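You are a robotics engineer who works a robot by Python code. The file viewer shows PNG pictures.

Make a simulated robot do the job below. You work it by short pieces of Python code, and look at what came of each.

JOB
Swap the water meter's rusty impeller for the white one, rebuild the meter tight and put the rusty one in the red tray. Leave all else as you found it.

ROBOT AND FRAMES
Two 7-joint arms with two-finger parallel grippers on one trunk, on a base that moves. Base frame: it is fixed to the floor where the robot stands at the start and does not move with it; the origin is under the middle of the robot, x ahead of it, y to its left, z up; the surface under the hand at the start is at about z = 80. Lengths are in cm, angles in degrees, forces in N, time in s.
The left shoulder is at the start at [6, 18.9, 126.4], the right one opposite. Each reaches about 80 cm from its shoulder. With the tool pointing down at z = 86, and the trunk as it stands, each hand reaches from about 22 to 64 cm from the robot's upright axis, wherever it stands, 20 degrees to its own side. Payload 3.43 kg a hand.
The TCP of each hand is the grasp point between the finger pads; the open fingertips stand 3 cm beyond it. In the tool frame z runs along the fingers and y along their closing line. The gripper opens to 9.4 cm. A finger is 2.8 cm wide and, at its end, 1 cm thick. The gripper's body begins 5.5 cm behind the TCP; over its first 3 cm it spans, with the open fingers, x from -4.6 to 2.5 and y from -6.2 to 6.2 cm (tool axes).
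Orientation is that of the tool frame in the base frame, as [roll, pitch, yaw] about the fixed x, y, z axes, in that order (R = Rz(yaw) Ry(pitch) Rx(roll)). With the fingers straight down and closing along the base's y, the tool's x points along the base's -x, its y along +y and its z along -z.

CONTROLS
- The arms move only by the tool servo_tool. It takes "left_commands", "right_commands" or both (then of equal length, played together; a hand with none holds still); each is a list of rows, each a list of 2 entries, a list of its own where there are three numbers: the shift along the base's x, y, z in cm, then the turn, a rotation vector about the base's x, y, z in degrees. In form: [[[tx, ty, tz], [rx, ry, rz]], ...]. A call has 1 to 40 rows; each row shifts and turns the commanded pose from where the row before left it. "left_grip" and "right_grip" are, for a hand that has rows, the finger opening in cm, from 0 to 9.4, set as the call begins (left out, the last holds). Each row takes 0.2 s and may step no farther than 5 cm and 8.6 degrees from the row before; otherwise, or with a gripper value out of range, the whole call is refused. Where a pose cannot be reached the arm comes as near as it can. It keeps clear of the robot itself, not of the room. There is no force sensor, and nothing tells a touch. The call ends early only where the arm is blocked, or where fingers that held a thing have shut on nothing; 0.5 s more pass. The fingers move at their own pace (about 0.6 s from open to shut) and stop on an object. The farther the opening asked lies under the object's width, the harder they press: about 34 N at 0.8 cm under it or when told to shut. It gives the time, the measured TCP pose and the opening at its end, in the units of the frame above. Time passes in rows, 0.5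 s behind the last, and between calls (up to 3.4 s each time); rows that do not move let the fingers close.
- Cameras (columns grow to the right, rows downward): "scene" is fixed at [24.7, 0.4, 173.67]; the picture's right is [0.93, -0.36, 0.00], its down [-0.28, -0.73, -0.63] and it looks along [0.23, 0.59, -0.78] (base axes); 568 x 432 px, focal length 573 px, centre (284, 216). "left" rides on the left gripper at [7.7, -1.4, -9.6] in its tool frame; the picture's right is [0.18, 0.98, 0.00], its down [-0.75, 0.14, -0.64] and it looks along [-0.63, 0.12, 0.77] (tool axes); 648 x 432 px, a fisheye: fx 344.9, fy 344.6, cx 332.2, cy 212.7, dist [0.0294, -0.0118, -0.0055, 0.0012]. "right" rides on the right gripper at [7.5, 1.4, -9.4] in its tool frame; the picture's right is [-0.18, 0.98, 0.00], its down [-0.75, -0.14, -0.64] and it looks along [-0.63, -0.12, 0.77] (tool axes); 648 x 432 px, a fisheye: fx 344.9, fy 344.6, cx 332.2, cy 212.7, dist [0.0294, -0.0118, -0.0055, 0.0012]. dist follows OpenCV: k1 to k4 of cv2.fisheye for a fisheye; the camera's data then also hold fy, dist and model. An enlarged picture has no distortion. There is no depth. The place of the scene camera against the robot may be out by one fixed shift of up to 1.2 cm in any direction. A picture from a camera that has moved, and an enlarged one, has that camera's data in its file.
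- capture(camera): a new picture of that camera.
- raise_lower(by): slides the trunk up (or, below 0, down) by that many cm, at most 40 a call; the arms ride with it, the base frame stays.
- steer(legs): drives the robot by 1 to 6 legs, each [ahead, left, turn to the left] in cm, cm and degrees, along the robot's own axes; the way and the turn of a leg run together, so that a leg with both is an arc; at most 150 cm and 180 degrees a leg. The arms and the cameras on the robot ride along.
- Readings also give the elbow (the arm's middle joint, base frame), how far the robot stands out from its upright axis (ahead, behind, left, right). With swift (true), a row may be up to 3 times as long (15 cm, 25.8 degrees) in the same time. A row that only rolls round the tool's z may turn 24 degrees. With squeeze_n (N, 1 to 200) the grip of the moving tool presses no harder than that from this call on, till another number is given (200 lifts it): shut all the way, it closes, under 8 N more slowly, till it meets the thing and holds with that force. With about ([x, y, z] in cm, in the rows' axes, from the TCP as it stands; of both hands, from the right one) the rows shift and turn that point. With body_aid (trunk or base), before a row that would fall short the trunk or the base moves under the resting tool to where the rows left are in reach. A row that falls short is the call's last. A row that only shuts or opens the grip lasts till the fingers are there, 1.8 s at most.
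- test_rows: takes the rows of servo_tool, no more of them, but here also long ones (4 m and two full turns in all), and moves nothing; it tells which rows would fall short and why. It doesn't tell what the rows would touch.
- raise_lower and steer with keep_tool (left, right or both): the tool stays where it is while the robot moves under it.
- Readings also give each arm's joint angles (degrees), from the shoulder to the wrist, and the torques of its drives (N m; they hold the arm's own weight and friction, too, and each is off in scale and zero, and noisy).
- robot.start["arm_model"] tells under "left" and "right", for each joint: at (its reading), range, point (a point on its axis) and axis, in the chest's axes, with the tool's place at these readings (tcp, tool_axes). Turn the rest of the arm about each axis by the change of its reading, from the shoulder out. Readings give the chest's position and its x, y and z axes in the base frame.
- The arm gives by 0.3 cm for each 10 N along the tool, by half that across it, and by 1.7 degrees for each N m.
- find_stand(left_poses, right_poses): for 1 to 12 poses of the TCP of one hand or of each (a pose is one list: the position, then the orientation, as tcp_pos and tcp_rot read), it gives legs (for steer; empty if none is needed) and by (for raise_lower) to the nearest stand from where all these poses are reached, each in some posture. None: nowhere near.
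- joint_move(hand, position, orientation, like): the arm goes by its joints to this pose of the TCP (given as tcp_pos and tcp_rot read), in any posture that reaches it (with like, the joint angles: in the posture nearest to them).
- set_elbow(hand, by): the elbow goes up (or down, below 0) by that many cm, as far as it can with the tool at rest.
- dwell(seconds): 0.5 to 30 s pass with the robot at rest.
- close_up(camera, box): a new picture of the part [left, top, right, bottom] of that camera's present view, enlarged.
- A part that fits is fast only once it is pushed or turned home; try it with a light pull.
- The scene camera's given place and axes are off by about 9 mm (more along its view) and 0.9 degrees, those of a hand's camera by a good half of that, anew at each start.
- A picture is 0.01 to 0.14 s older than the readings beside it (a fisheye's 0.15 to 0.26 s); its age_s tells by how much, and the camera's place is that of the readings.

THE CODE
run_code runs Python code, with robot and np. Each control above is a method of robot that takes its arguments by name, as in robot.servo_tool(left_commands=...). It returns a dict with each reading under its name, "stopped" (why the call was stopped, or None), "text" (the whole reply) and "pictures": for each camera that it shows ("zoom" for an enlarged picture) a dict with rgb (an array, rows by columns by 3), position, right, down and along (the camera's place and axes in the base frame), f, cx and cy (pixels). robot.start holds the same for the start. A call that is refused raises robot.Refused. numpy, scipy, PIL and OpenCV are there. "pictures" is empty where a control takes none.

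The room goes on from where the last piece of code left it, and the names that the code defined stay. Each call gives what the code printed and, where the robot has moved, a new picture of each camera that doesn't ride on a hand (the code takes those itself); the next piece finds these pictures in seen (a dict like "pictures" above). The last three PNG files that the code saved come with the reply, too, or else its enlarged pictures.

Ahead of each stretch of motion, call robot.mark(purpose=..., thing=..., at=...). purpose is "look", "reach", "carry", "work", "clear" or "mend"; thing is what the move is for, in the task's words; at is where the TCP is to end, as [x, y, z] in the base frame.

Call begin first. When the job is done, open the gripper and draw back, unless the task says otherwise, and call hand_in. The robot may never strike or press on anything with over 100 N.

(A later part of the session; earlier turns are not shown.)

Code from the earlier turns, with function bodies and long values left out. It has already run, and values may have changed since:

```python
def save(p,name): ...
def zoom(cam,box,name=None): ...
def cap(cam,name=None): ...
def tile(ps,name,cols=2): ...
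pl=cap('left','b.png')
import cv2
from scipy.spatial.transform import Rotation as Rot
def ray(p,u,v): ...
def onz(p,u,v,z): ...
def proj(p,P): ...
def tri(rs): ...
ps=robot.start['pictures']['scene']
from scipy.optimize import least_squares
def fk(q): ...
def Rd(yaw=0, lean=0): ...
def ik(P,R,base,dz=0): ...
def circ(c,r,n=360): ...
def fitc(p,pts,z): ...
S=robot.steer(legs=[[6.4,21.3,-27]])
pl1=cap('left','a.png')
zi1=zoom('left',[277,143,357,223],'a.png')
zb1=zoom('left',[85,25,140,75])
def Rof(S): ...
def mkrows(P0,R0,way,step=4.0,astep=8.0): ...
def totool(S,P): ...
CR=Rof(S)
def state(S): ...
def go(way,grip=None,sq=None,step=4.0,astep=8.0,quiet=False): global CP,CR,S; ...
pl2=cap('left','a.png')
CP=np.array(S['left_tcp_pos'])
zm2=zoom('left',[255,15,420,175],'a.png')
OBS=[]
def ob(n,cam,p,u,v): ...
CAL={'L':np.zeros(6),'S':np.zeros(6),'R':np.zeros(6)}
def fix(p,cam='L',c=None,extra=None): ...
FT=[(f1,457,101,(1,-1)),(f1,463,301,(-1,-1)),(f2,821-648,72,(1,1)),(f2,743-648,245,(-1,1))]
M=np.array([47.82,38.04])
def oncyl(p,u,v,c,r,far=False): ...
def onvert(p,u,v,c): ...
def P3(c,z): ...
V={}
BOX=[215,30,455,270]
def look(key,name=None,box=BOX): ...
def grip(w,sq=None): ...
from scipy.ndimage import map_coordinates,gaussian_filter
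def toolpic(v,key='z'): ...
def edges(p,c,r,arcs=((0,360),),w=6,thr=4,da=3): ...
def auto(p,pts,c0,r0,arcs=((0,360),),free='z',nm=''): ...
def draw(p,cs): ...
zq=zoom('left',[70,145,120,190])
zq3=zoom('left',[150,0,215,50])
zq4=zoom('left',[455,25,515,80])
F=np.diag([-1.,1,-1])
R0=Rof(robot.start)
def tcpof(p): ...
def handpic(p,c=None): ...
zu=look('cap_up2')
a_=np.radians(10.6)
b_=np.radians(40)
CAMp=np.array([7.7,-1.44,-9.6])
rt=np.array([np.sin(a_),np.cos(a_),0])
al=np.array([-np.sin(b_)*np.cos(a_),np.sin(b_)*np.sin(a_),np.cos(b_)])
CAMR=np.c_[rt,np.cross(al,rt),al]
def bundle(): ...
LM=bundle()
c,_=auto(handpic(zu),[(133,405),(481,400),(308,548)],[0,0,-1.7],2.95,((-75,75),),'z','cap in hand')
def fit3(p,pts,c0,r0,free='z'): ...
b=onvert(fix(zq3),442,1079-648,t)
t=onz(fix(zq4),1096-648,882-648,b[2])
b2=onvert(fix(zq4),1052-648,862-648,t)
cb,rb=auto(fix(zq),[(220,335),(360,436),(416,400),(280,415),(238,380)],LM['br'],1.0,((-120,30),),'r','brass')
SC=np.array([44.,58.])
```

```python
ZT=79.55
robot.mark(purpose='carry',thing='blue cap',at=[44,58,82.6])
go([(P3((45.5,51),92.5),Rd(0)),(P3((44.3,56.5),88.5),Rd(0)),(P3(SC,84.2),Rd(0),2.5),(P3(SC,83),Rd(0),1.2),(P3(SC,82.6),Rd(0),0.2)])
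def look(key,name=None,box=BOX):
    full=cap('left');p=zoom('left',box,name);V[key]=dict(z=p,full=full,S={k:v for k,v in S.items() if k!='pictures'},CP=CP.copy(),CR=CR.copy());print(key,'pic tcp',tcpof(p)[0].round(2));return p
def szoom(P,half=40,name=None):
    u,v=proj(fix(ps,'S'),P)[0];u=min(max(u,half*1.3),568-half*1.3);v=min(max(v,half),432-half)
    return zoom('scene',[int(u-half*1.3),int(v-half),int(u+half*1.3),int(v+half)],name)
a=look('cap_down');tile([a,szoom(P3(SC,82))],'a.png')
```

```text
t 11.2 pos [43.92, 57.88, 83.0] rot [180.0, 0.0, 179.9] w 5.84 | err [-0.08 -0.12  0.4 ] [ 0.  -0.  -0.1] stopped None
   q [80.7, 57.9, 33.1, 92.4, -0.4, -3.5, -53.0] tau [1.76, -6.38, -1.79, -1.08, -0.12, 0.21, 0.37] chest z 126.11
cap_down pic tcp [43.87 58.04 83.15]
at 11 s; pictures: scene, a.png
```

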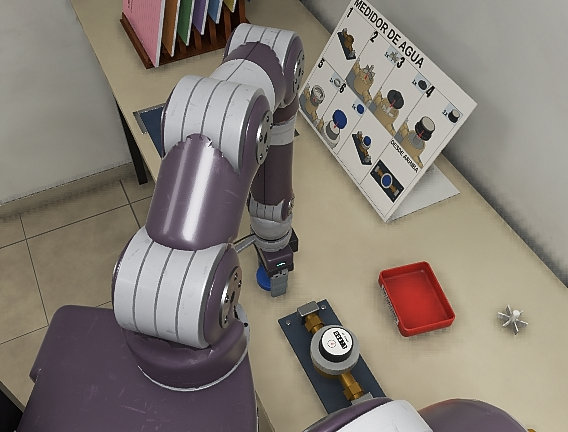

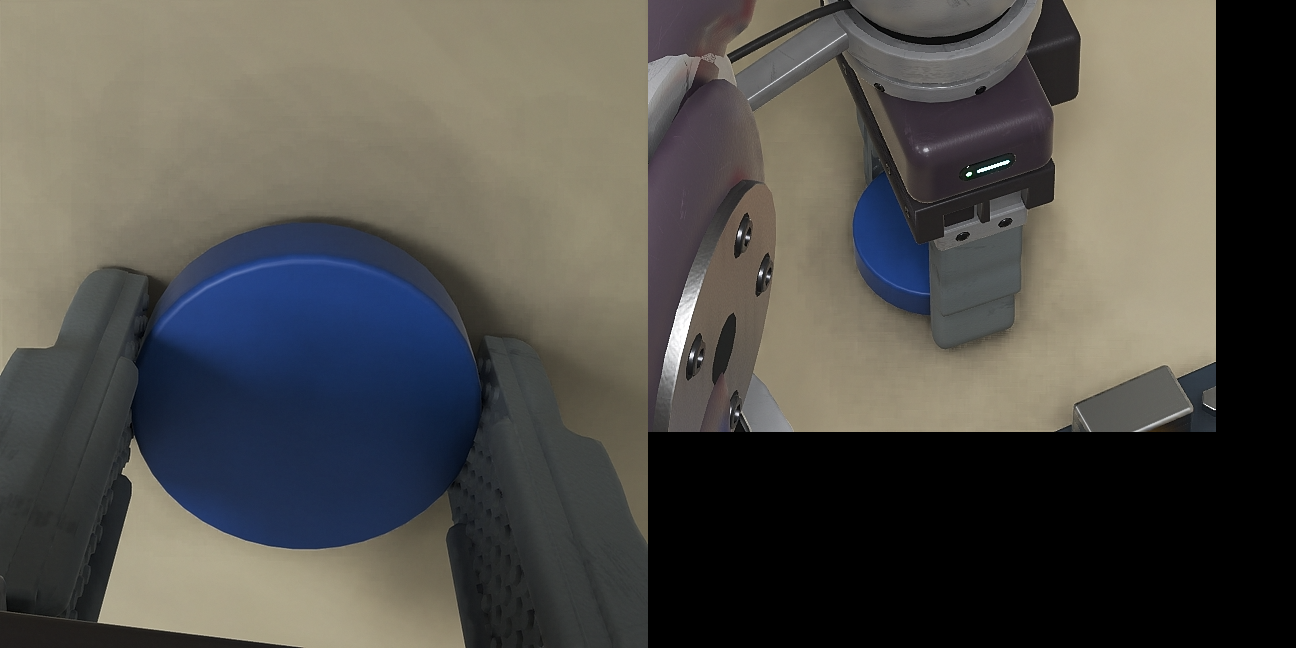

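```python
SB=[295,310,375,390]
zs_reg=zoom('scene',SB,'b.png')
robot.mark(purpose='clear',thing='blue cap',at=[44,58,88])
go([(P3(SC,83.0),Rd(0))],grip=7.6)
a=look('cap_rel')
robot.mark(purpose='reach',thing='meter ring',at=[47.85,38.05,87.6])
go([(P3(SC,86),Rd(0)),(P3((44.8,54),91),Rd(0)),(P3((46.5,46),94.5),Rd(0)),(P3(M,94),Rd(0),3)],grip=9.4)
b=look('ring_above')
tile([a,b],'a.png')
auto(handpic(a),[(133,405),(481,400),(308,548)],[0,0,-1.7],2.95,((-75,75),),'z','cap released')
```

```text
t 11.9 pos [43.89, 58.16, 82.96] rot [180.0, 0.0, 179.9] w 7.61 | err [-0.11  0.16 -0.04] [ 0.  -0.  -0.1] stopped None
   q [80.9, 57.8, 33.1, 92.6, 0.0, -3.5, -53.6] tau [1.03, -7.65, -2.76, -0.65, 0.09, 0.34, 0.18] chest z 126.02
cap_rel pic tcp [43.84 58.17 83.07]
t 14.2 pos [47.75, 38.23, 93.9] rot [179.8, -0.3, -180.0] w 9.43 | err [-0.07  0.19 -0.1 ] [ 0.2  0.3 -0. ] stopped None
   q [40.4, 31.0, 39.7, 119.5, 1.2, -10.2, -14.2] tau [1.37, -6.49, -3.16, -0.35, 0.43, 0.11, -0.08] chest z 126.06
ring_above pic tcp [47.82 38.2  93.88]
cap released c [-9.043  1.272  9.752] r 2.95 e 0.0 n 7
at 14 s; pictures: scene, b.png, a.png
```

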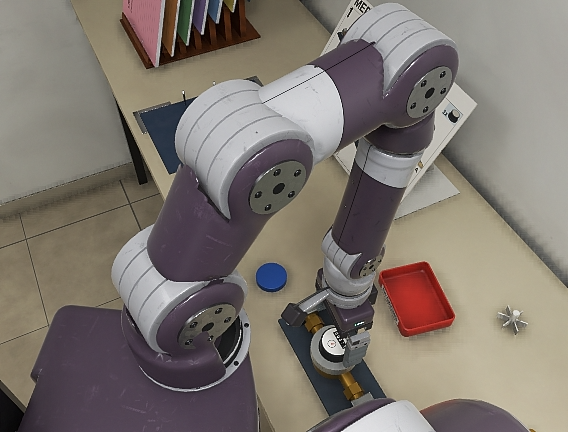

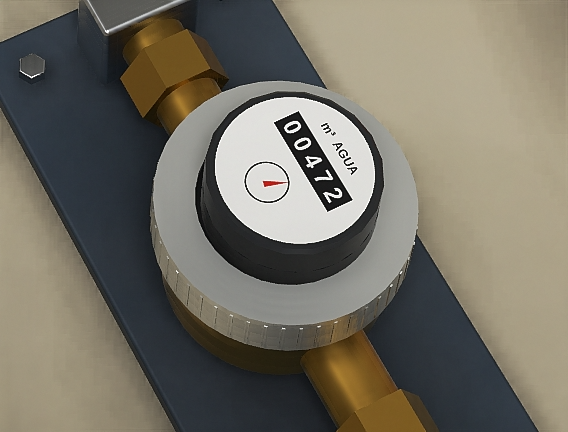

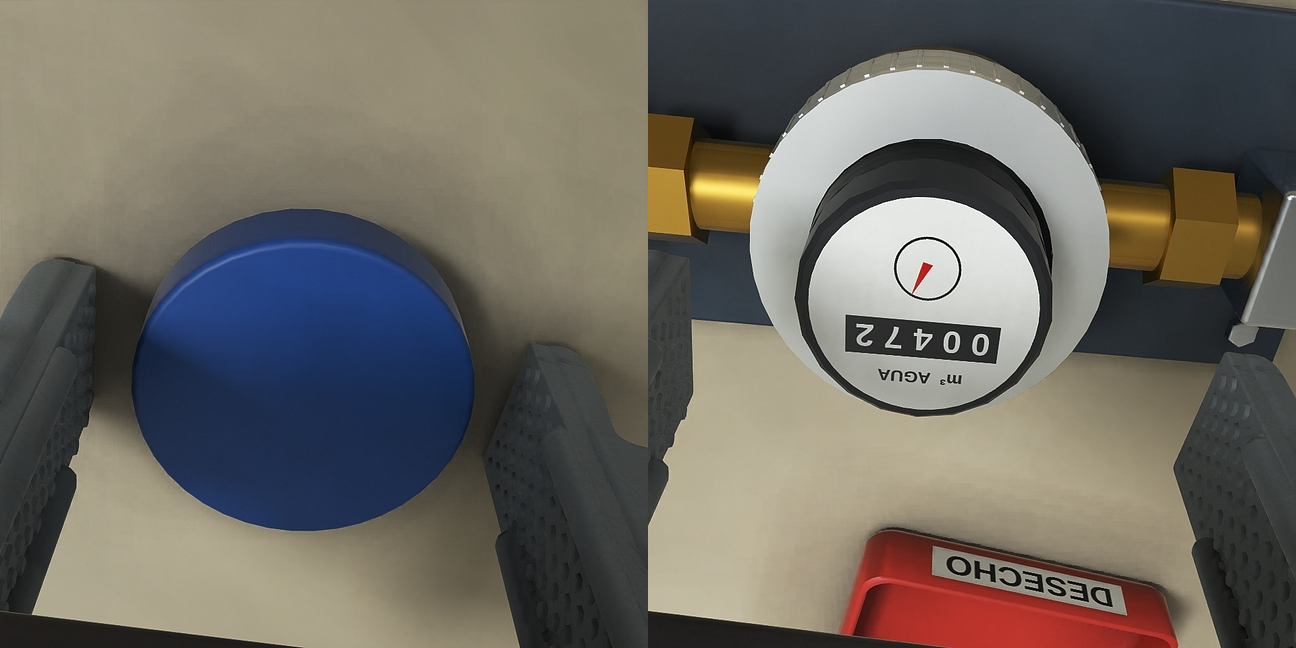

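```python
hp=handpic(a)
c,_=auto(hp,[(133,385),(474,385),(305,530)],[0,0,-2],2.95,((-75,75),),'z','cap released')
cb,_=auto(hp,[(305,209),(205,235),(410,241)],[0,0,-3.4],2.95,((130,220),),'z','cap bottom');zb=oncyl(hp,305,209,c,2.95);print(zb)
dz=-3.0-zb[2];print('dz',dz)
CAL['L'][:3]+=(F@CAMR).T@np.array([0,0,dz]);Rs=np.c_[ps['right'],ps['down'],ps['along']];CAL['S'][:3]+=Rs.T@np.array([0,0,dz])
for k in LM: LM[k]=LM[k]+[0,0,dz]
ZT=80.0
wb=fix(b)
cr,_=auto(wb,[(751-648,235),(1109-648,235),(930-648,70)],P3(M,86.4),4.05,((50,300),),'z','ring')
cd,rd=auto(wb,[(808-648,300),(1039-648,300),(925-648,197),(920-648,410)],P3(M,88.6),2.3,free='r',nm='dial')
cd2=onvert(wb,*proj(wb,cd)[0],cr);print('dial on axis',cd2)
ws=fix(zs_reg,'S')
cs,rs=auto(ws,[(215,170),(376,170),(295,97),(295,244)],P3(M,88.6),2.3,free='r',nm='dial scene')
crs,_=auto(ws,[(152,205),(418,205),(285,324),(285,81)],P3(M,86.5),4.05,((-60,170),),free='r',nm='ring scene')
print(tri([ray(wb,*proj(wb,cd)[0]),ray(ws,*proj(ws,cs)[0])]),tri([ray(wb,*proj(wb,cr)[0]),ray(ws,*proj(ws,crs)[0])]))
print('ring bottom',oncyl(ws,282,351,crs,4.07))
print('cap on table scene',onz(fix(ps,'S'),271,275,81.3))
```

```text
cap released c [ 0.173 -0.034 -2.194] r 2.95 e 0.002 n 50
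cap bottom c [ 0.073 -0.042 -3.276] r 2.95 e 0.001 n 30
[-2.73431957 -0.53478122 -3.51769197]
dz 0.5176919726480822
ring c [48.022 37.649 86.546] r 4.05 e 0.005 n 81
dial c [48.147 37.603 88.6  ] r 2.407 e 0.005 n 120
dial on axis [48.02743922 37.59283853 88.83699079]
dial scene c [47.99  37.949 88.6  ] r 2.417 e 0.004 n 120
ring scene c [47.883 38.046 86.5  ] r 4.067 e 0.006 n 76
(array([47.74091781, 37.57336452, 89.4366519 ]), [0.016799823934153864, 0.0167998239341629]) (array([47.60356355, 37.61024103, 87.51311558]), [0.005333556004765344, 0.005333556004766694])
ring bottom [46.25736996 34.31467692 84.57499087]
cap on table scene [43.92629915 58.41922388 81.3       ]
at 14 s; pictures: none, as the robot has not moved
```

```python
for i in range(2):
    b2=look('ring_above2');print(b2['age_s'],b['age_s'])
    g=np.asarray(b2['rgb']).astype(float).mean(2);g0=np.asarray(b['rgb']).astype(float).mean(2)
    print(cv2.phaseCorrelate(g0[30:430,80:500],g[30:430,80:500]))
save(b2,'a.png')
```

```text
ring_above2 pic tcp [47.82 38.2  93.88]
0.231 0.231
((0.0019133519446086211, -0.0018773057860528297), 0.9951757006107829)
ring_above2 pic tcp [47.82 38.2  93.88]
0.231 0.231
((-0.004038664735872999, 0.001646835360759269), 0.9947515473115359)
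at 14 s; pictures: a.png
```

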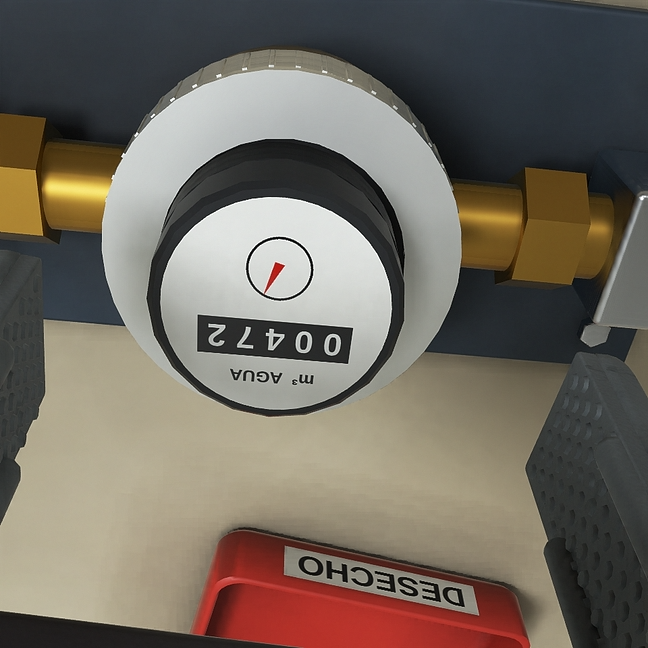

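```python
cg,_=auto(fix(V['cap_grip']['z']),[(765-648,245),(1173-648,310),(960-648,125)],P3(M,86.5),4.05,((95,265),),'z','ring (settled view)')
M=np.array([47.82,38.05])
def mkrows(P0,R0,way,step=4.0,astep=8.0):
    rows=[];P0=np.array(P0,float)
    for w in way:
        P1=np.array(w[0],float);R1=w[1];st=w[2] if len(w)>2 else step;at=w[3] if len(w)>3 else astep
        rv=Rot.from_matrix(R1@R0.T).as_rotvec(degrees=True)
        n=int(max(1,np.ceil(np.linalg.norm(P1-P0)/st-1e-6),np.ceil(np.linalg.norm(rv)/at-1e-6)))
        rows+=[[((P1-P0)/n).tolist(),(rv/n).tolist()]]*n;P0=P1;R0=R1
    return rows
way=[(P3(M,94),Rd(-100),4,20),(P3(M,90.7),Rd(-138),4,8),(P3(M,90.5),Rd(-140)),(P3(M,90.5),Rd(-140))]
print(robot.test_rows(left_commands=mkrows(CP,CR,way+[(P3(M,87.85),Rd(-140))])+[[[0,0,0],[0,0,20]]]*16)['text'])
robot.mark(purpose='reach',thing='meter ring',at=[47.82,38.05,87.85])
go(way)
print([l for l in S['text'].split('\n') if 'allow' in l])
a=look('ring_pre0');tile([a,V['ring_pre0']['full']],'a.png')
```

```text
ring (settled view) c [47.861 38.002 86.709] r 4.05 e 0.005 n 50
every row is in reach
t 16.8 pos [47.87, 38.2, 90.32] rot [-180.0, 0.1, 39.9] w 9.43 | err [ 0.05  0.15 -0.18] [-0.06  0.08 -0.1 ] stopped None
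   q [40.2, 37.5, 42.2, 113.8, -0.2, -13.5, -152.7] tau [1.1, -7.57, -3.15, -0.07, 0.23, 0.16, 0.06] chest z 126.01
["left joints allow a turn about the tool's z of: [20.0, -320.0]"]
ring_pre0 pic tcp [47.65 38.08 90.35]
at 17 s; pictures: scene, a.png
```

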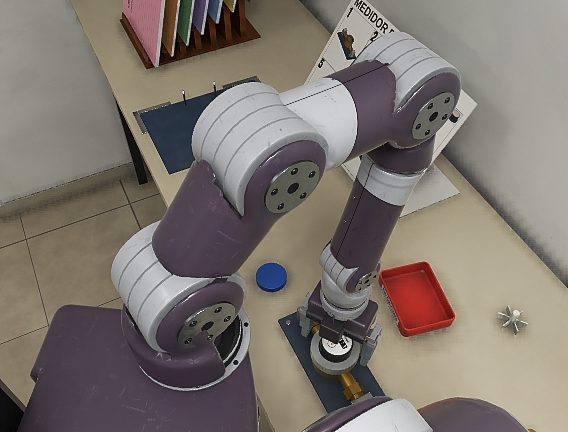

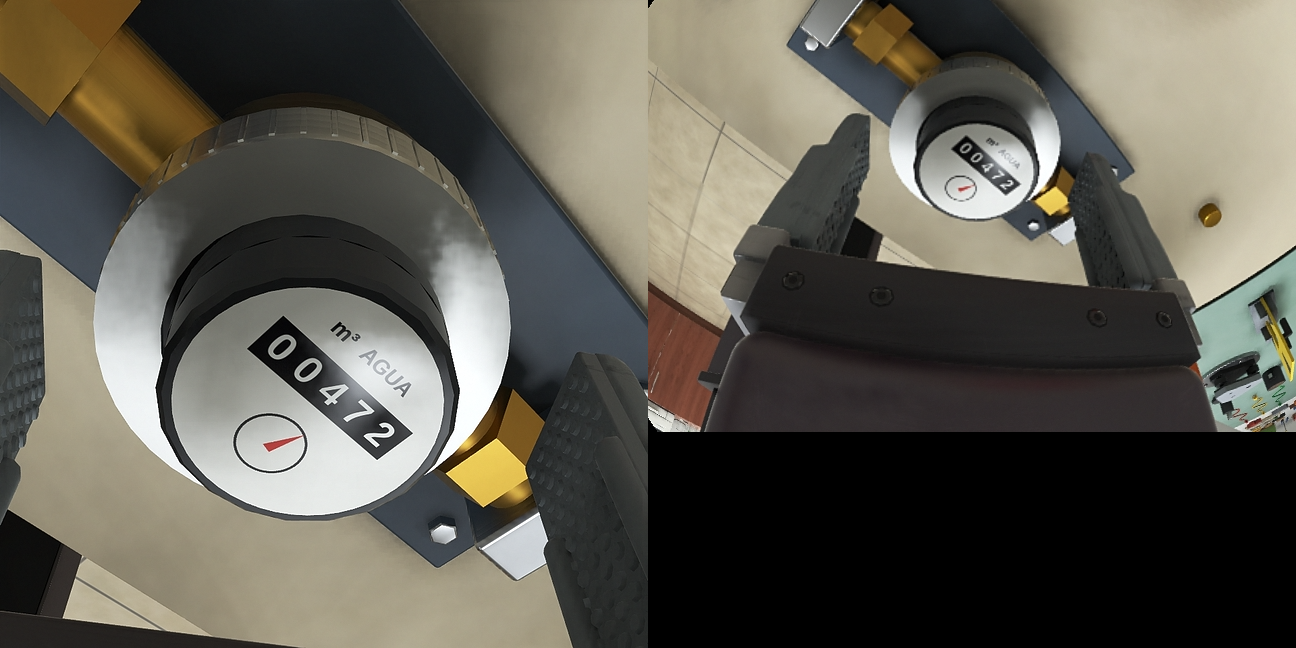

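```python
def Rz(y): return Rot.from_euler('z',y,degrees=True).as_matrix()
h1,_=auto(handpic(a),[(94,325),(511,325),(160,455),(470,432),(305,136)],[0,0,-3.8],4.05,((45,315),),'z','ring yaw-140')
h0,_=auto(handpic(V['cap_grip']['z']),[(765-648,245),(1173-648,310),(960-648,125)],[0,0,-3.4],4.05,((95,265),),'z','ring yaw0')
d1,_=auto(handpic(a),[(172,405),(445,405),(305,286),(305,514)],[0,0,-1.5],2.37,free='z',nm='dial yaw-140')
# true axis T, hand-eye error e: cmd + Rz(yaw)(h-e) = T
A=np.block([[np.eye(2),np.eye(2)],[np.eye(2),Rz(-140)[:2,:2]]]);bb=np.r_[np.array([47.82,38.04])+h0[:2],M+(Rz(-140)@h1)[:2]]
print(np.linalg.solve(A,bb))
print('ring bottom',oncyl(handpic(a),305,107,h1,4.07),oncyl(handpic(V['cap_grip']['z']),312,95,h0,4.07))
```

```text
ring yaw-140 c [ 0.41  -0.028 -3.87 ] r 4.05 e 0.003 n 81
ring yaw0 c [ 0.088  0.118 -3.521] r 4.05 e 0.004 n 48
dial yaw-140 c [ 0.294  0.076 -1.639] r 2.37 e 0.004 n 120
[47.63454986 38.05939943  0.27358131  0.09879173]
ring bottom [-3.60093803 -0.72076916 -5.63564885] [-3.90902698 -0.64837693 -5.267368  ]
at 17 s; pictures: none, as the robot has not moved
```

```python
M=np.array([47.68,38.04]);ZR=87.95
go([(P3(M,88.2),Rd(-140),1.2),(P3(M,ZR),Rd(-140))])
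grip(0,sq=40)
a=look('ring_grip')
robot.mark(purpose='work',thing='meter ring',at=[47.68,38.04,ZR])
go([(P3(M,ZR),Rd(-130),4,3.4),(P3(M,ZR),Rd(-100),4,8)])
b=look('ring_t40');tile([a,b,zoom('scene',SB)],'a.png')
```

```text
t 17.8 pos [47.67, 37.98, 87.88] rot [-180.0, 0.1, 40.0] w 9.43 | err [-0.01 -0.06 -0.07] [-0.06  0.08 -0.  ] stopped None
   q [39.9, 42.4, 43.6, 109.7, -0.2, -15.8, -152.4] tau [0.87, -7.06, -2.35, 0.08, 0.21, -0.02, 0.09] chest z 126.01
t 18.7 pos [47.66, 38.11, 87.88] rot [-180.0, 0.2, 40.0] w 8.04 | err [-0.02  0.07 -0.07] [-0.13  0.15 -0.  ] stopped None
   q [39.9, 42.5, 43.6, 109.6, -0.1, -15.5, -152.4] tau [0.38, -7.53, -3.22, -0.8, 0.14, 0.02, -0.01] chest z 126.01
ring_grip pic tcp [47.58 37.99 87.98]
t 20.5 pos [47.69, 38.1, 87.9] rot [180.0, 0.3, 80.0] w 8.04 | err [ 0.01  0.06 -0.05] [-0.3   0.05 -0.  ] stopped None
   q [40.4, 42.4, 43.7, 109.6, -1.1, -15.5, -112.0] tau [2.08, -7.42, -3.18, -0.66, 0.32, -0.23, 0.06] chest z 125.98
ring_t40 pic tcp [47.59 38.01 88.08]
at 20 s; pictures: scene, a.png
```

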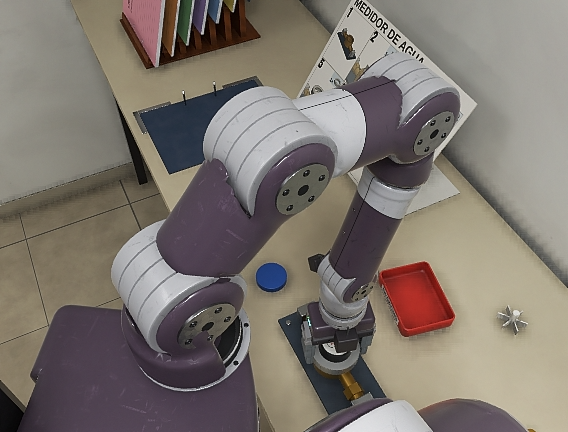

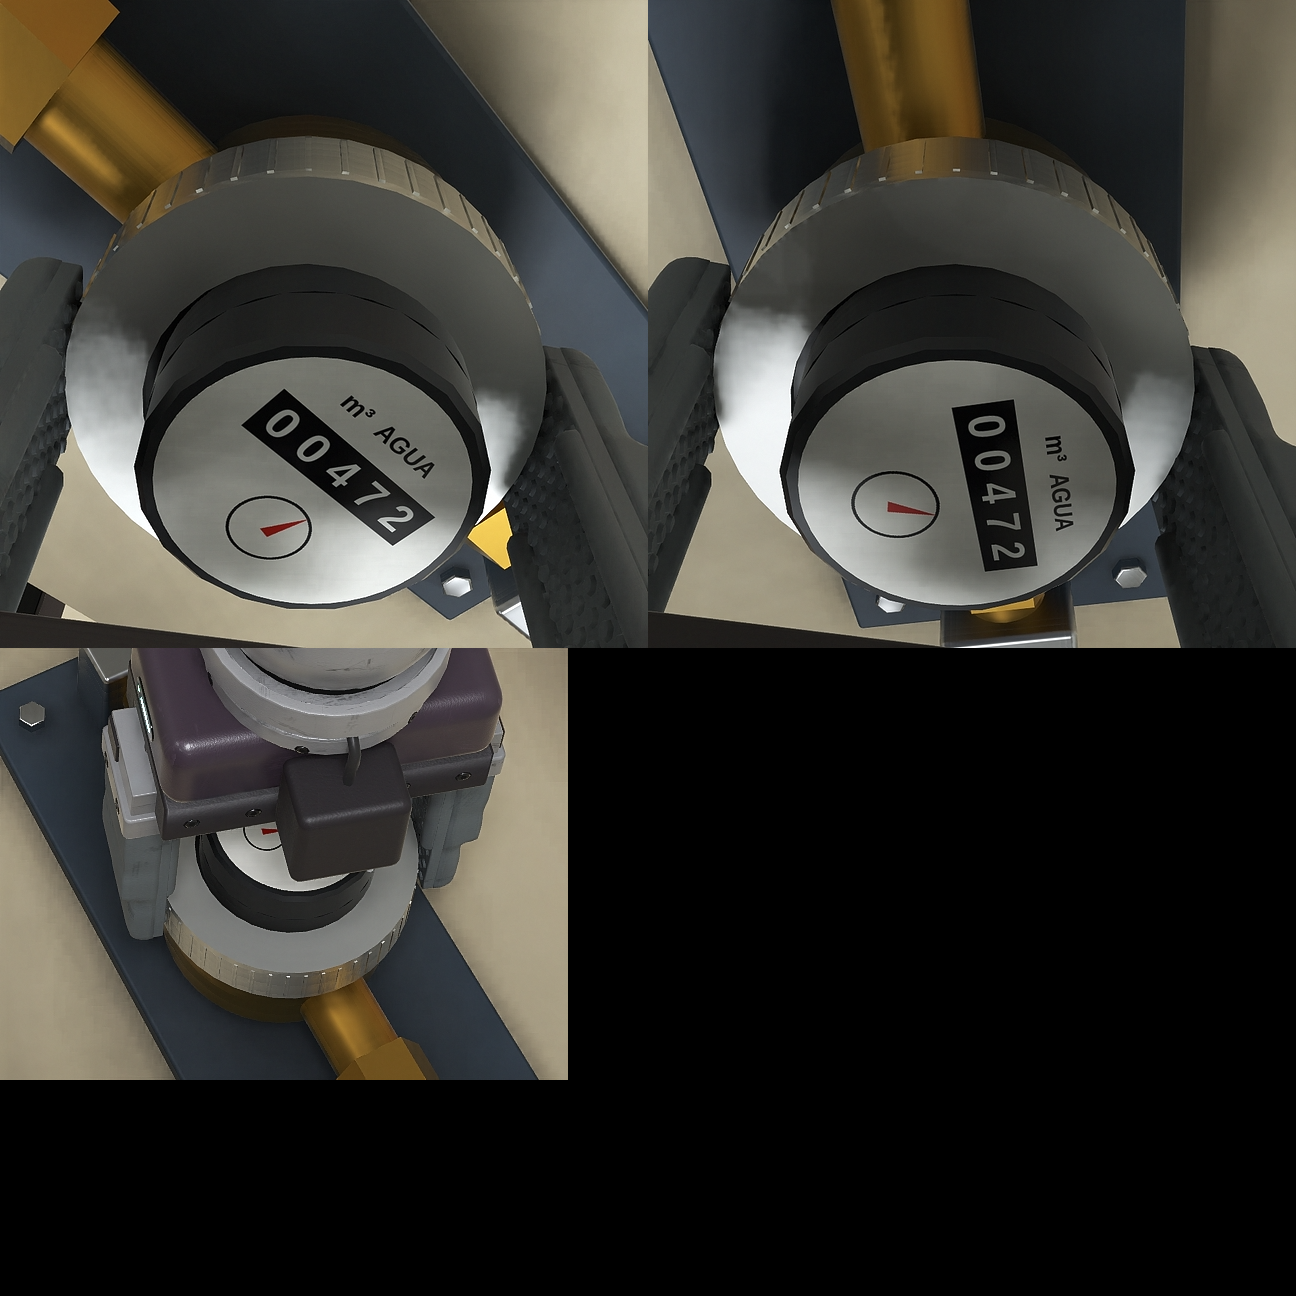

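```python
def ringdial(p,nm='',d0=None,r0=None):
    hp=handpic(p)
    r_,_=auto(hp,[(66,375),(546,375),(130,520),(480,520),(305,178)] if r0 is None else None,[0,0,-1.4] if r0 is None else r0,4.05,((40,320),),'z',nm+' ring')
    best=None
    g=np.asarray(p['rgb']).astype(float).mean(2)
    m=(gaussian_filter(g,1)>62).astype('uint8');n,lab=cv2.connectedComponents(m)
    ids,cn=np.unique(lab[400:540,230:390],return_counts=True);i=ids[1:][cn[1:].argmax()] if ids[0]==0 else ids[cn.argmax()]
    ct=max(cv2.findContours((lab==i).astype('uint8'),cv2.RETR_EXTERNAL,cv2.CHAIN_APPROX_NONE)[0],key=len)[::12,0]
    d,_=auto(hp,ct.astype(float),[0,0,.8],2.37,free='z',nm=nm+' dial')
    print('   dial-ring',(d-r_).round(3));return r_,d
ringdial(a,'0');ringdial(b,'40')
go([(P3(M,ZR+0.1),Rd(-92),4,8),(P3(M,ZR+0.1),Rd(36),4,16),(P3(M,ZR+0.15),Rd(40),4,8)])
b=look('ring_t180');tile([b,zoom('scene',SB)],'a.png');ringdial(b,'180')
```

```text
0 ring c [ 0.18   0.025 -1.321] r 4.05 e 0.005 n 78
0 dial c [-3.915 -0.478  5.575] r 2.37 e 0.007 n 13
   dial-ring [-4.095 -0.502  6.896]
40 ring c [ 0.184  0.027 -1.319] r 4.05 e 0.005 n 78
40 dial c [-3.472 -0.341  4.766] r 2.37 e 0.005 n 20
   dial-ring [-3.657 -0.369  6.085]
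t 22.7 pos [47.66, 38.03, 87.95] rot [-179.9, 0.3, -140.3] w 8.04 | err [-0.02 -0.01 -0.15] [ 0.12 -0.29 -0.3 ] stopped None
   q [40.0, 41.7, 44.5, 109.4, 0.3, -15.8, 26.8] tau [1.33, -7.92, -2.39, 0.55, 0.29, 0.0, 0.01] chest z 126.11
ring_t180 pic tcp [47.69 38.17 88.04]
180 ring c [ 0.183  0.024 -1.321] r 4.05 e 0.006 n 86
180 dial c [ 0.131 -0.058  0.81 ] r 2.37 e 0.003 n 120
   dial-ring [-0.052 -0.082  2.132]
at 23 s; pictures: scene, a.png
```

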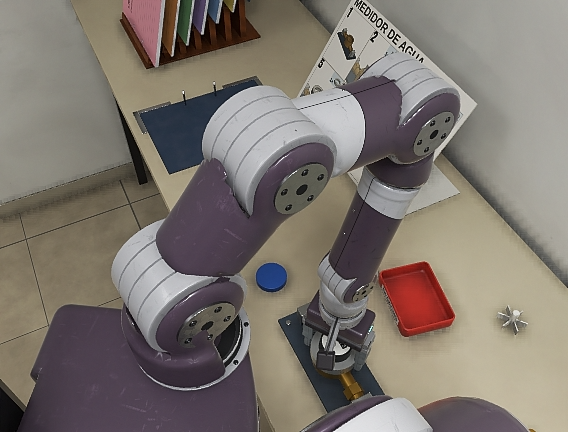

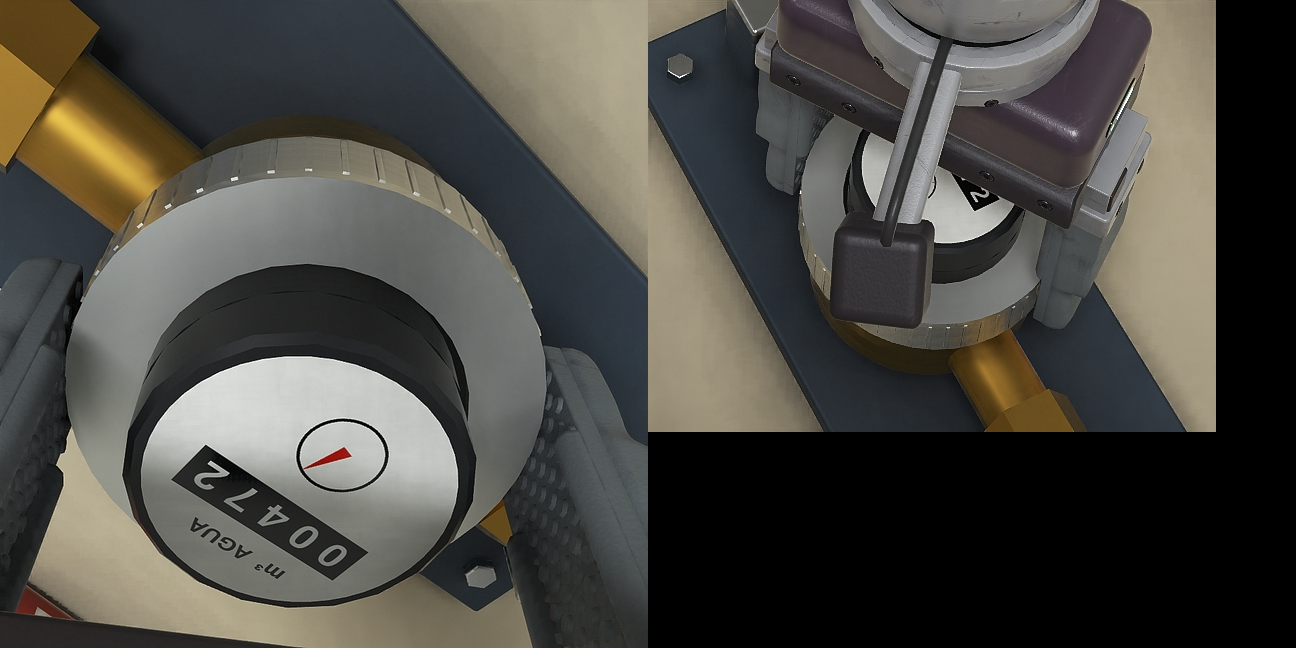

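```python
def dial(p,pts,nm=''): return auto(handpic(p),pts,[0,0,.8],2.37,free='z',nm=nm+' dial')[0]
dial(V['ring_grip']['z'],[(152,480),(474,480),(312,357),(312,603)],'0')
dial(V['ring_t40']['z'],[(798-648,480),(1118-648,480),(310,360),(310,604)],'40')
zs=zoom('scene',SB)
for p in(zs_reg,zs):
    auto(fix(p,'S'),None,crs,4.067,((-160,-70),),free='r',nm='ring scene')
    E=edges(fix(p,'S'),crs,4.067,((-125,-75),),6);print(np.mean([oncyl(fix(p,'S'),u,v,crs,4.067)[2] for u,v in E]))
```

```text
0 dial c [0.07  0.127 0.879] r 2.37 e 0.004 n 120
40 dial c [0.134 0.09  0.86 ] r 2.37 e 0.005 n 120
ring scene c [47.882 38.017 86.5  ] r 4.059 e 0.003 n 26
86.43273778141042
ring scene c [47.883 37.839 86.5  ] r 3.857 e 0.008 n 20
86.49350350938983
at 23 s; pictures: 106_zoom.png
```

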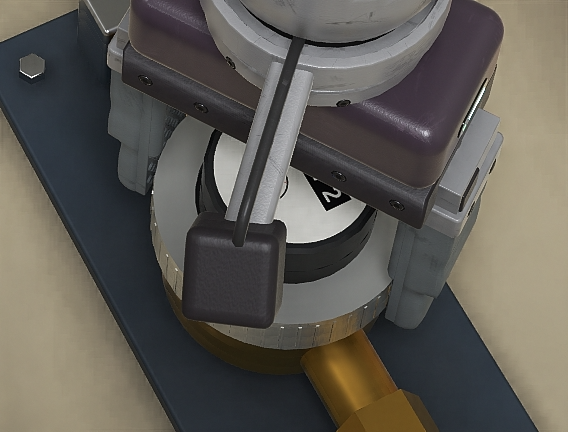

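```python
def dialauto(p,nm='',zs=np.arange(-3,1.3,0.1),c0=(0.15,0.02)):
    hp=handpic(p);g=gaussian_filter(np.asarray(p['rgb']).astype(float).mean(2),1.5);best=(-1e9,None)
    for z in zs:
        for dx in np.arange(-.3,.31,.1):
            for dy in np.arange(-.3,.31,.1):
                c=[c0[0]+dx,c0[1]+dy,z];i=proj(hp,circ(c,2.31,40));o=proj(hp,circ(c,2.43,40))
                s=(map_coordinates(g,i.T[::-1],order=1)-map_coordinates(g,o.T[::-1],order=1)).mean()
                if s>best[0]: best=(s,c)
    return auto(hp,None,best[1],2.37,free='z',nm=nm+' dial')[0]
go([(P3(M,ZR+0.3),Rd(48),4,8),(P3(M,ZR+0.3),Rd(176),4,18.5),(P3(M,ZR+0.4),Rd(180),4,8),(P3(M,ZR+0.4),Rd(180))])
b=look('ring_t320');tile([b,zoom('scene',SB)],'a.png');dialauto(b,'320')
```

```text
t 24.9 pos [47.59, 38.06, 87.97] rot [180.0, 0.3, -0.1] w 8.04 | err [-0.09  0.02 -0.38] [ 0.   0.3 -0.1] stopped None
   q [40.0, 42.2, 43.6, 110.0, 0.3, -15.7, 167.0] tau [0.74, -9.59, -3.91, 0.3, 0.22, -0.1, 0.06] chest z 126.14
ring_t320 pic tcp [47.55 38.01 88.06]
320 dial c [0.035 0.053 0.747] r 2.37 e 0.004 n 120
at 25 s; pictures: scene, a.png
```

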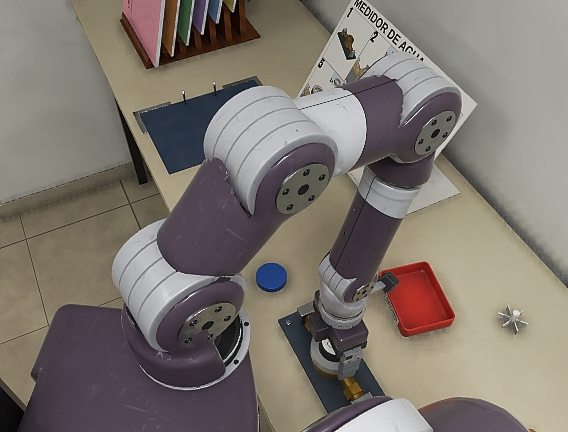

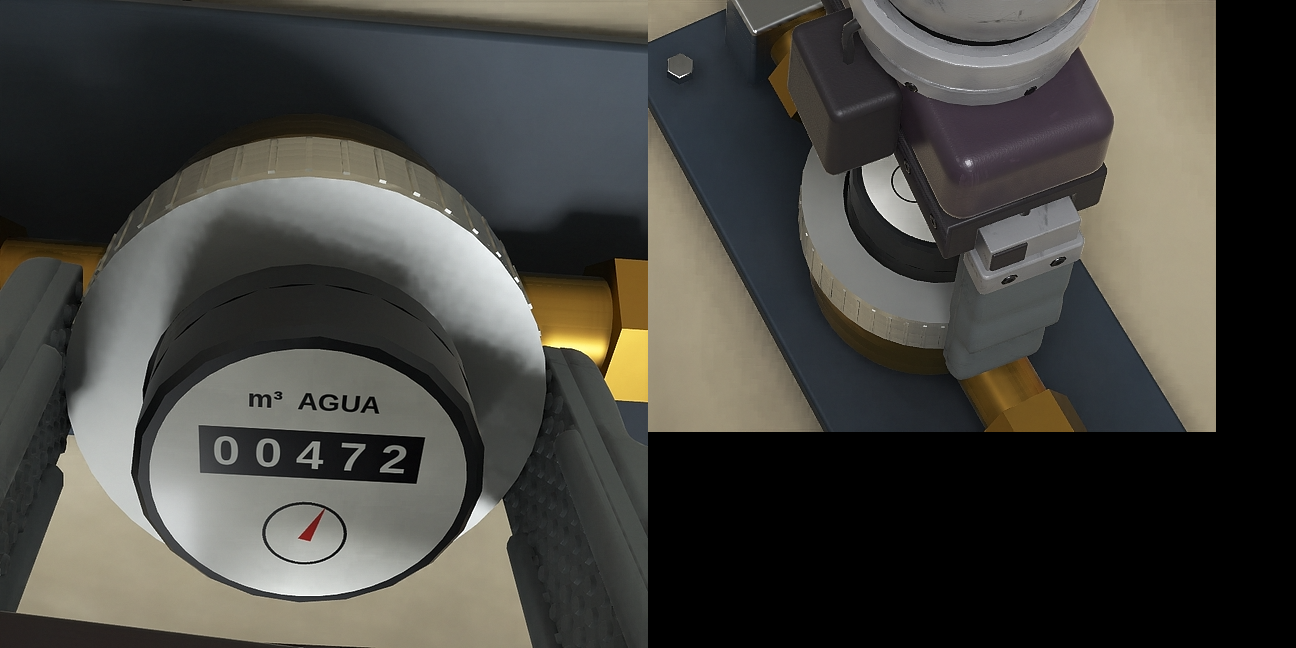

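```python
def roll(z,y0,y1,rate=20,c=None):
    c=M if c is None else c
    n=int(np.ceil(abs(y1-y0)/rate-1e-6));return [(P3(c,z),Rd(y0+(y1-y0)*(i+1)/n),4,24) for i in range(n)]
Z2=ZR+0.13
go([(P3(M,Z2),Rd(180))],grip=9.4)
go(roll(Z2,180,-140,23))
grip(0,sq=40)
a=look('ring2_grip');auto(handpic(a),[(66,375),(546,375),(130,520),(480,520),(305,178)],[0,0,-1.4],4.05,((40,320),),'z','ring');dialauto(a,'320')
go([(P3(M,Z2+0.35),Rd(-132))]+roll(Z2+0.35,-132,-4,18.5)+[(P3(M,Z2+0.4),Rd(0))]*2)
b=look('ring_t460');tile([a,b],'a.png');dialauto(b,'460')
```

```text
t 26.0 pos [47.58, 38.0, 88.14] rot [180.0, 0.4, -0.1] w 9.38 | err [-0.1  -0.04  0.06] [ 0.   0.4 -0.1] stopped None
   q [40.0, 42.1, 43.5, 110.1, 0.2, -15.5, 167.1] tau [1.1, -7.16, -2.79, 0.51, 0.26, 0.13, 0.06] chest z 126.15
t 29.2 pos [47.69, 38.08, 88.13] rot [179.9, 0.5, 39.7] w 9.38 | err [0.01 0.04 0.05] [-0.4   0.32 -0.3 ] stopped None
   q [40.2, 42.7, 42.6, 110.4, -1.0, -15.4, -152.2] tau [1.03, -7.02, -2.61, 0.07, 0.23, 0.14, 0.09] chest z 126.14
t 30.2 pos [47.57, 38.08, 88.03] rot [-179.9, 0.1, 39.8] w 7.83 | err [-0.11  0.04 -0.05] [ 0.01  0.14 -0.2 ] stopped None
   q [39.9, 42.6, 42.8, 110.5, 0.3, -15.9, -152.9] tau [0.9, -7.35, -2.53, 0.57, 0.1, 0.12, 0.15] chest z 126.14
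ring2_grip pic tcp [47.5  37.88 88.23]
ring c [ 0.153  0.026 -1.373] r 4.05 e 0.005 n 73
320 dial c [0.04  0.083 0.705] r 2.37 e 0.003 n 120
t 32.5 pos [47.78, 38.15, 88.2] rot [-179.9, 0.3, -179.8] w 7.83 | err [ 0.1   0.11 -0.28] [-0.1 -0.3  0.2] stopped None
   q [40.2, 41.9, 43.6, 110.3, -0.5, -16.1, -12.1] tau [1.85, -8.28, -2.56, 2.31, 0.31, 0.55, 0.11] chest z 126.09
ring_t460 pic tcp [47.69 38.08 88.37]
460 dial c [ 0.135 -0.03   0.642] r 2.37 e 0.003 n 120
at 32 s; pictures: scene, a.png
```

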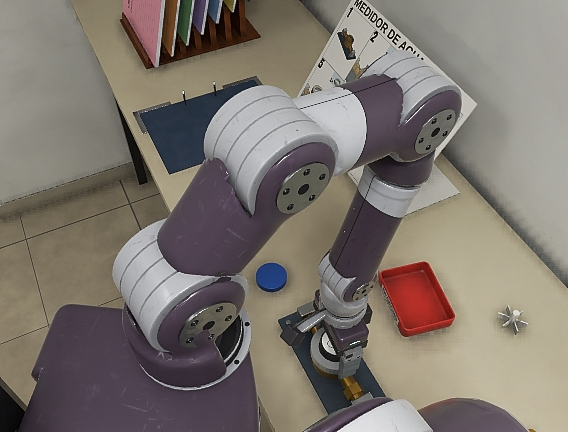

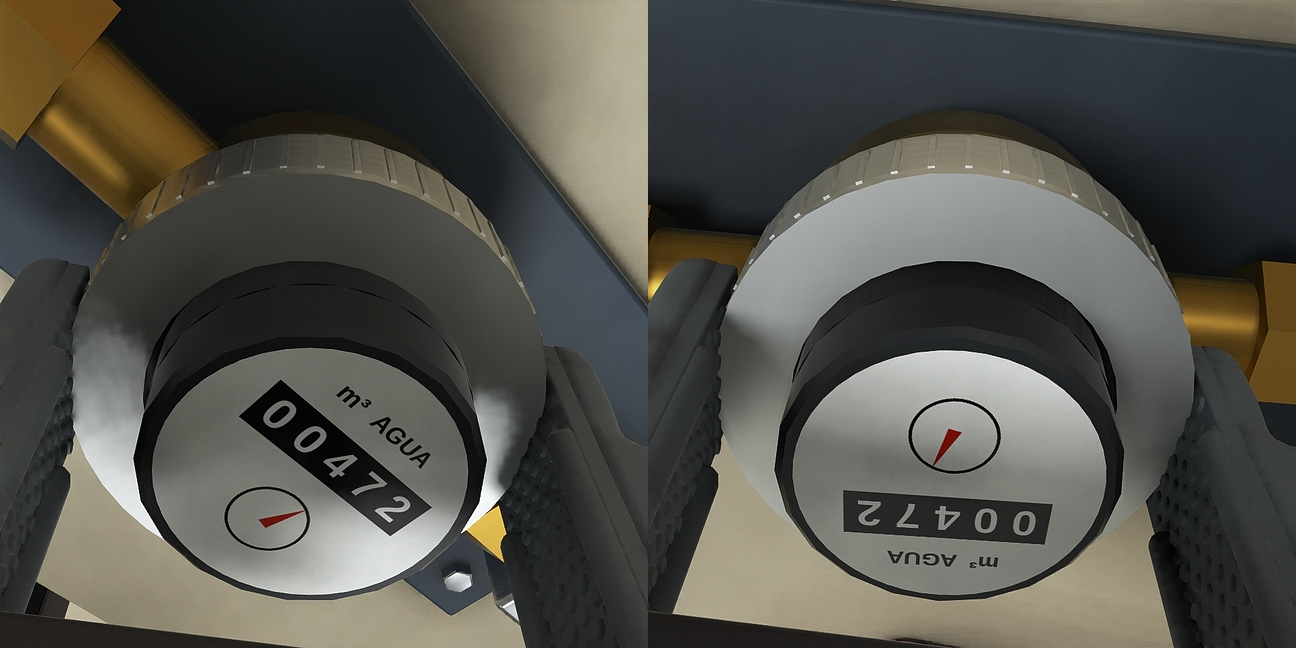

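```python
free=False;ims=[]
for y0,y1 in((0,90),(90,180)):
    z=CP[2]
    go(roll(z,y0,y1-4,18)+[(P3(M,z+0.07),Rd(y1))]*2)
    b=look('ring_t%d'%(460+y1));d=dialauto(b,str(460+y1));ims.append(b)
    ex=0.642-0.15*y1/360;print('expected',ex)
    if d[2]<ex-0.07: free=True;break
print(free);tile(ims,'a.png')
```

```text
t 34.0 pos [47.69, 38.15, 87.98] rot [-179.9, 0.2, -89.9] w 7.83 | err [ 0.01  0.11 -0.57] [ 0.2 -0.1  0.1] stopped None
   q [39.9, 41.4, 44.3, 110.0, 0.7, -16.0, 76.9] tau [0.11, -7.68, -2.49, 2.3, -0.03, 0.33, 0.14] chest z 126.06
ring_t550 pic tcp [47.67 38.22 88.13]
550 dial c [ 0.031 -0.059  0.607] r 2.37 e 0.004 n 120
expected 0.6045
t 35.5 pos [47.57, 38.08, 88.16] rot [-179.9, 0.2, -0.1] w 7.83 | err [-0.11  0.04 -0.46] [ 0.1  0.2 -0.1] stopped None
   q [39.8, 42.2, 42.7, 111.1, 0.8, -16.0, 166.7] tau [0.37, -9.55, -3.67, 0.6, -0.05, 0.05, 0.07] chest z 126.02
ring_t640 pic tcp [47.56 38.1  88.25]
640 dial c [-0.001  0.047  0.568] r 2.37 e 0.003 n 120
expected 0.5670000000000001
False
at 35 s; pictures: scene, a.png
```

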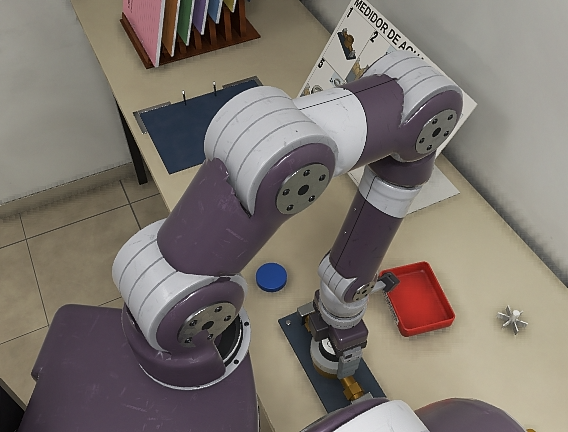

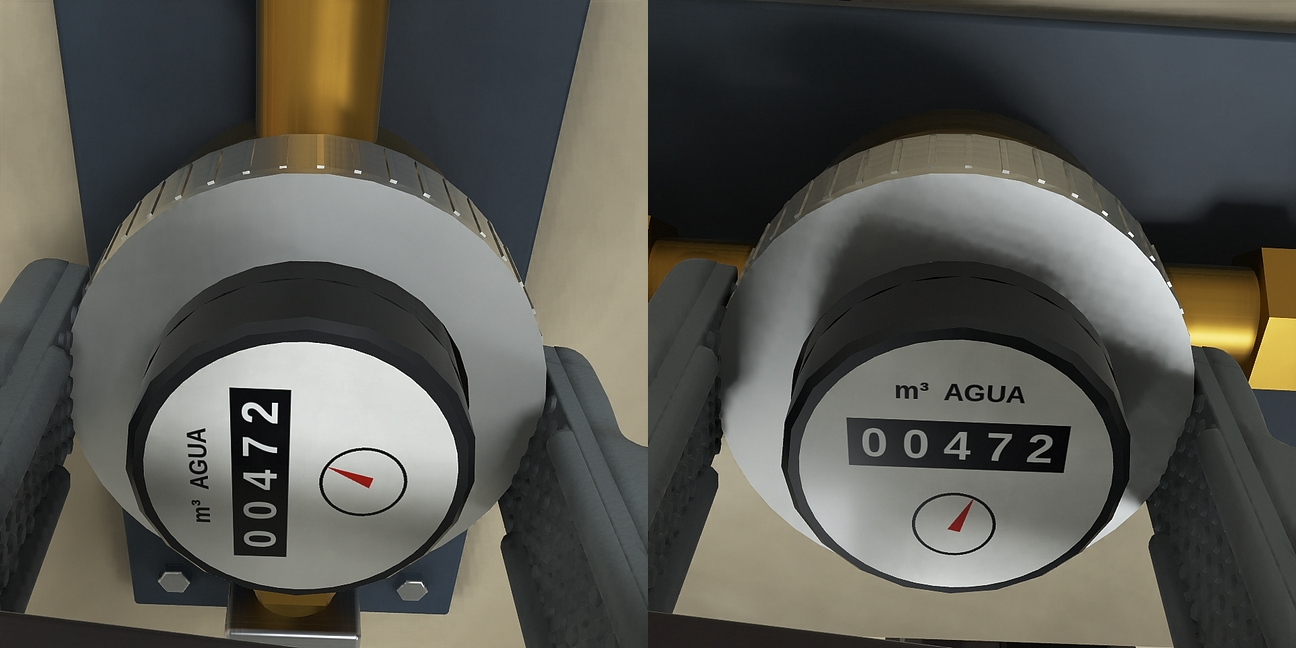

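```python
Z3=ZR+0.24
go([(P3(M,Z3),Rd(180))],grip=9.4,quiet=True)
go(roll(Z3,180,-140,23),quiet=True)
grip(0,sq=40)
a=look('ring3_grip');auto(handpic(a),[(66,375),(546,375),(130,520),(480,520),(305,178)],[0,0,-1.4],4.05,((40,320),),'z','ring');d0=dialauto(a,'640')
go([(P3(M,Z3+0.35),Rd(-132))]+roll(Z3+0.35,-132,-4,18.5)+[(P3(M,Z3+0.5),Rd(0))]*2)
b=look('ring_t780');tile([a,b],'a.png');d=dialauto(b,'780');print('expected',d0[2]-0.15*140/360)
```

```text
t 40.3 pos [47.57, 38.1, 88.04] rot [179.9, 0.2, 39.8] w 8.06 | err [-0.11  0.06 -0.15] [-0.21  0.09 -0.2 ] stopped None
   q [40.2, 41.4, 44.3, 109.7, -0.7, -15.4, -152.3] tau [1.05, -6.57, -2.62, 0.49, 0.3, 0.46, 0.05] chest z 126.02
ring3_grip pic tcp [47.52 38.02 88.19]
ring c [ 0.159  0.023 -1.303] r 4.05 e 0.005 n 80
640 dial c [0.05  0.093 0.636] r 2.37 e 0.004 n 120
t 42.5 pos [47.7, 38.11, 88.26] rot [179.9, 0.4, -179.9] w 8.0 | err [ 0.02  0.07 -0.43] [ 0.1 -0.4  0.1] stopped None
   q [40.0, 41.0, 44.5, 110.1, 0.3, -16.2, -12.7] tau [1.45, -8.83, -3.09, 2.21, 0.47, 0.45, 0.04] chest z 126.11
ring_t780 pic tcp [47.62 38.09 88.31]
780 dial c [ 0.044 -0.022  0.792] r 2.37 e 0.01 n 87
expected 0.5776531465433069
at 42 s; pictures: scene, a.png
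```

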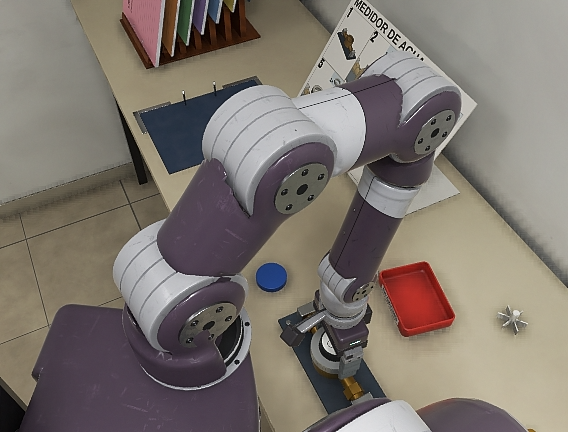

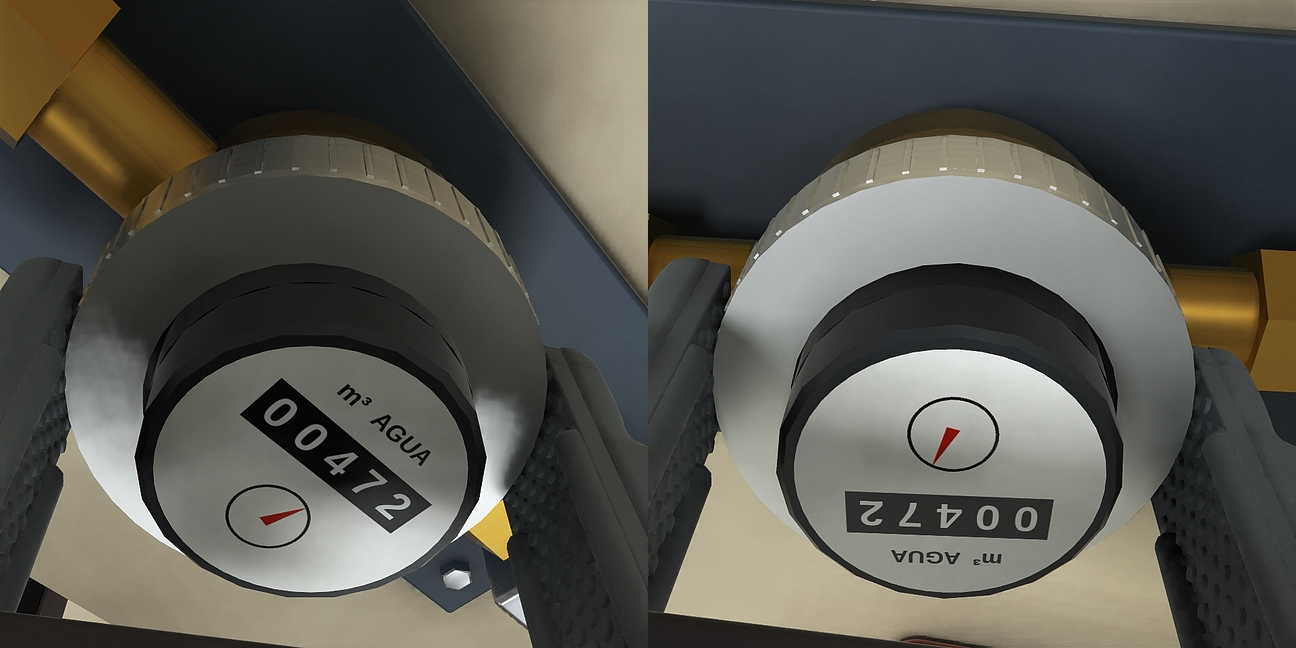

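```python
_da=dialauto
def dialauto(p,nm='',**k):
    import io,contextlib
    with contextlib.redirect_stdout(io.StringIO()):
        c=_da(p,nm,**k);hp=handpic(p)
        for w in(8,6):
            E=edges(hp,c,2.37,w=w,thr=8);c=fit3(hp,E,c,2.37)[0]
    return auto(hp,None,c,2.37,free='z',nm=nm+' dial')[0]
d=dialauto(b,'780');ex=d0[2]-0.15*140/360;free=d[2]<ex-0.07;ims=[b]
if not free:
  for y0,y1 in((0,90),(90,180)):
    z=CP[2]
    go(roll(z,y0,y1-4,18)+[(P3(M,z+0.04),Rd(y1))]*2)
    b=look('ring_t%d'%(780+y1));d=dialauto(b,str(780+y1));ims.append(b)
    ex=d0[2]-0.15*(140+y1)/360;print('expected',ex)
    if d[2]<ex-0.07: free=True;break
print(free);tile(ims[-2:],'a.png')
```

```text
780 dial c [ 0.044 -0.027  0.796] r 2.37 e 0.01 n 88
t 44.0 pos [47.64, 38.16, 88.16] rot [179.9, 0.5, -90.1] w 8.0 | err [-0.04  0.12 -0.57] [ 0.5  0.1 -0.1] stopped None
   q [39.6, 41.7, 43.3, 110.7, 1.7, -16.0, 76.1] tau [-0.04, -9.02, -3.18, 2.24, 0.07, 0.62, 0.07] chest z 126.0
ring_t870 pic tcp [47.6  38.21 88.37]
870 dial c [ 0.054 -0.049  0.524] r 2.37 e 0.006 n 120
expected 0.5401531465433069
t 45.4 pos [47.59, 38.07, 88.31] rot [179.9, 0.4, -0.3] w 8.0 | err [-0.09  0.03 -0.46] [-0.1  0.4 -0.3] stopped None
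   q [40.1, 40.6, 45.0, 109.6, 0.0, -14.9, 167.0] tau [1.15, -9.99, -3.54, 1.79, 0.41, 0.21, -0.08] chest z 126.1
ring_t960 pic tcp [47.4  37.99 88.41]
960 dial c [0.022 0.054 0.485] r 2.37 e 0.006 n 120
expected 0.502653146543307
False
at 45 s; pictures: scene, a.png
```

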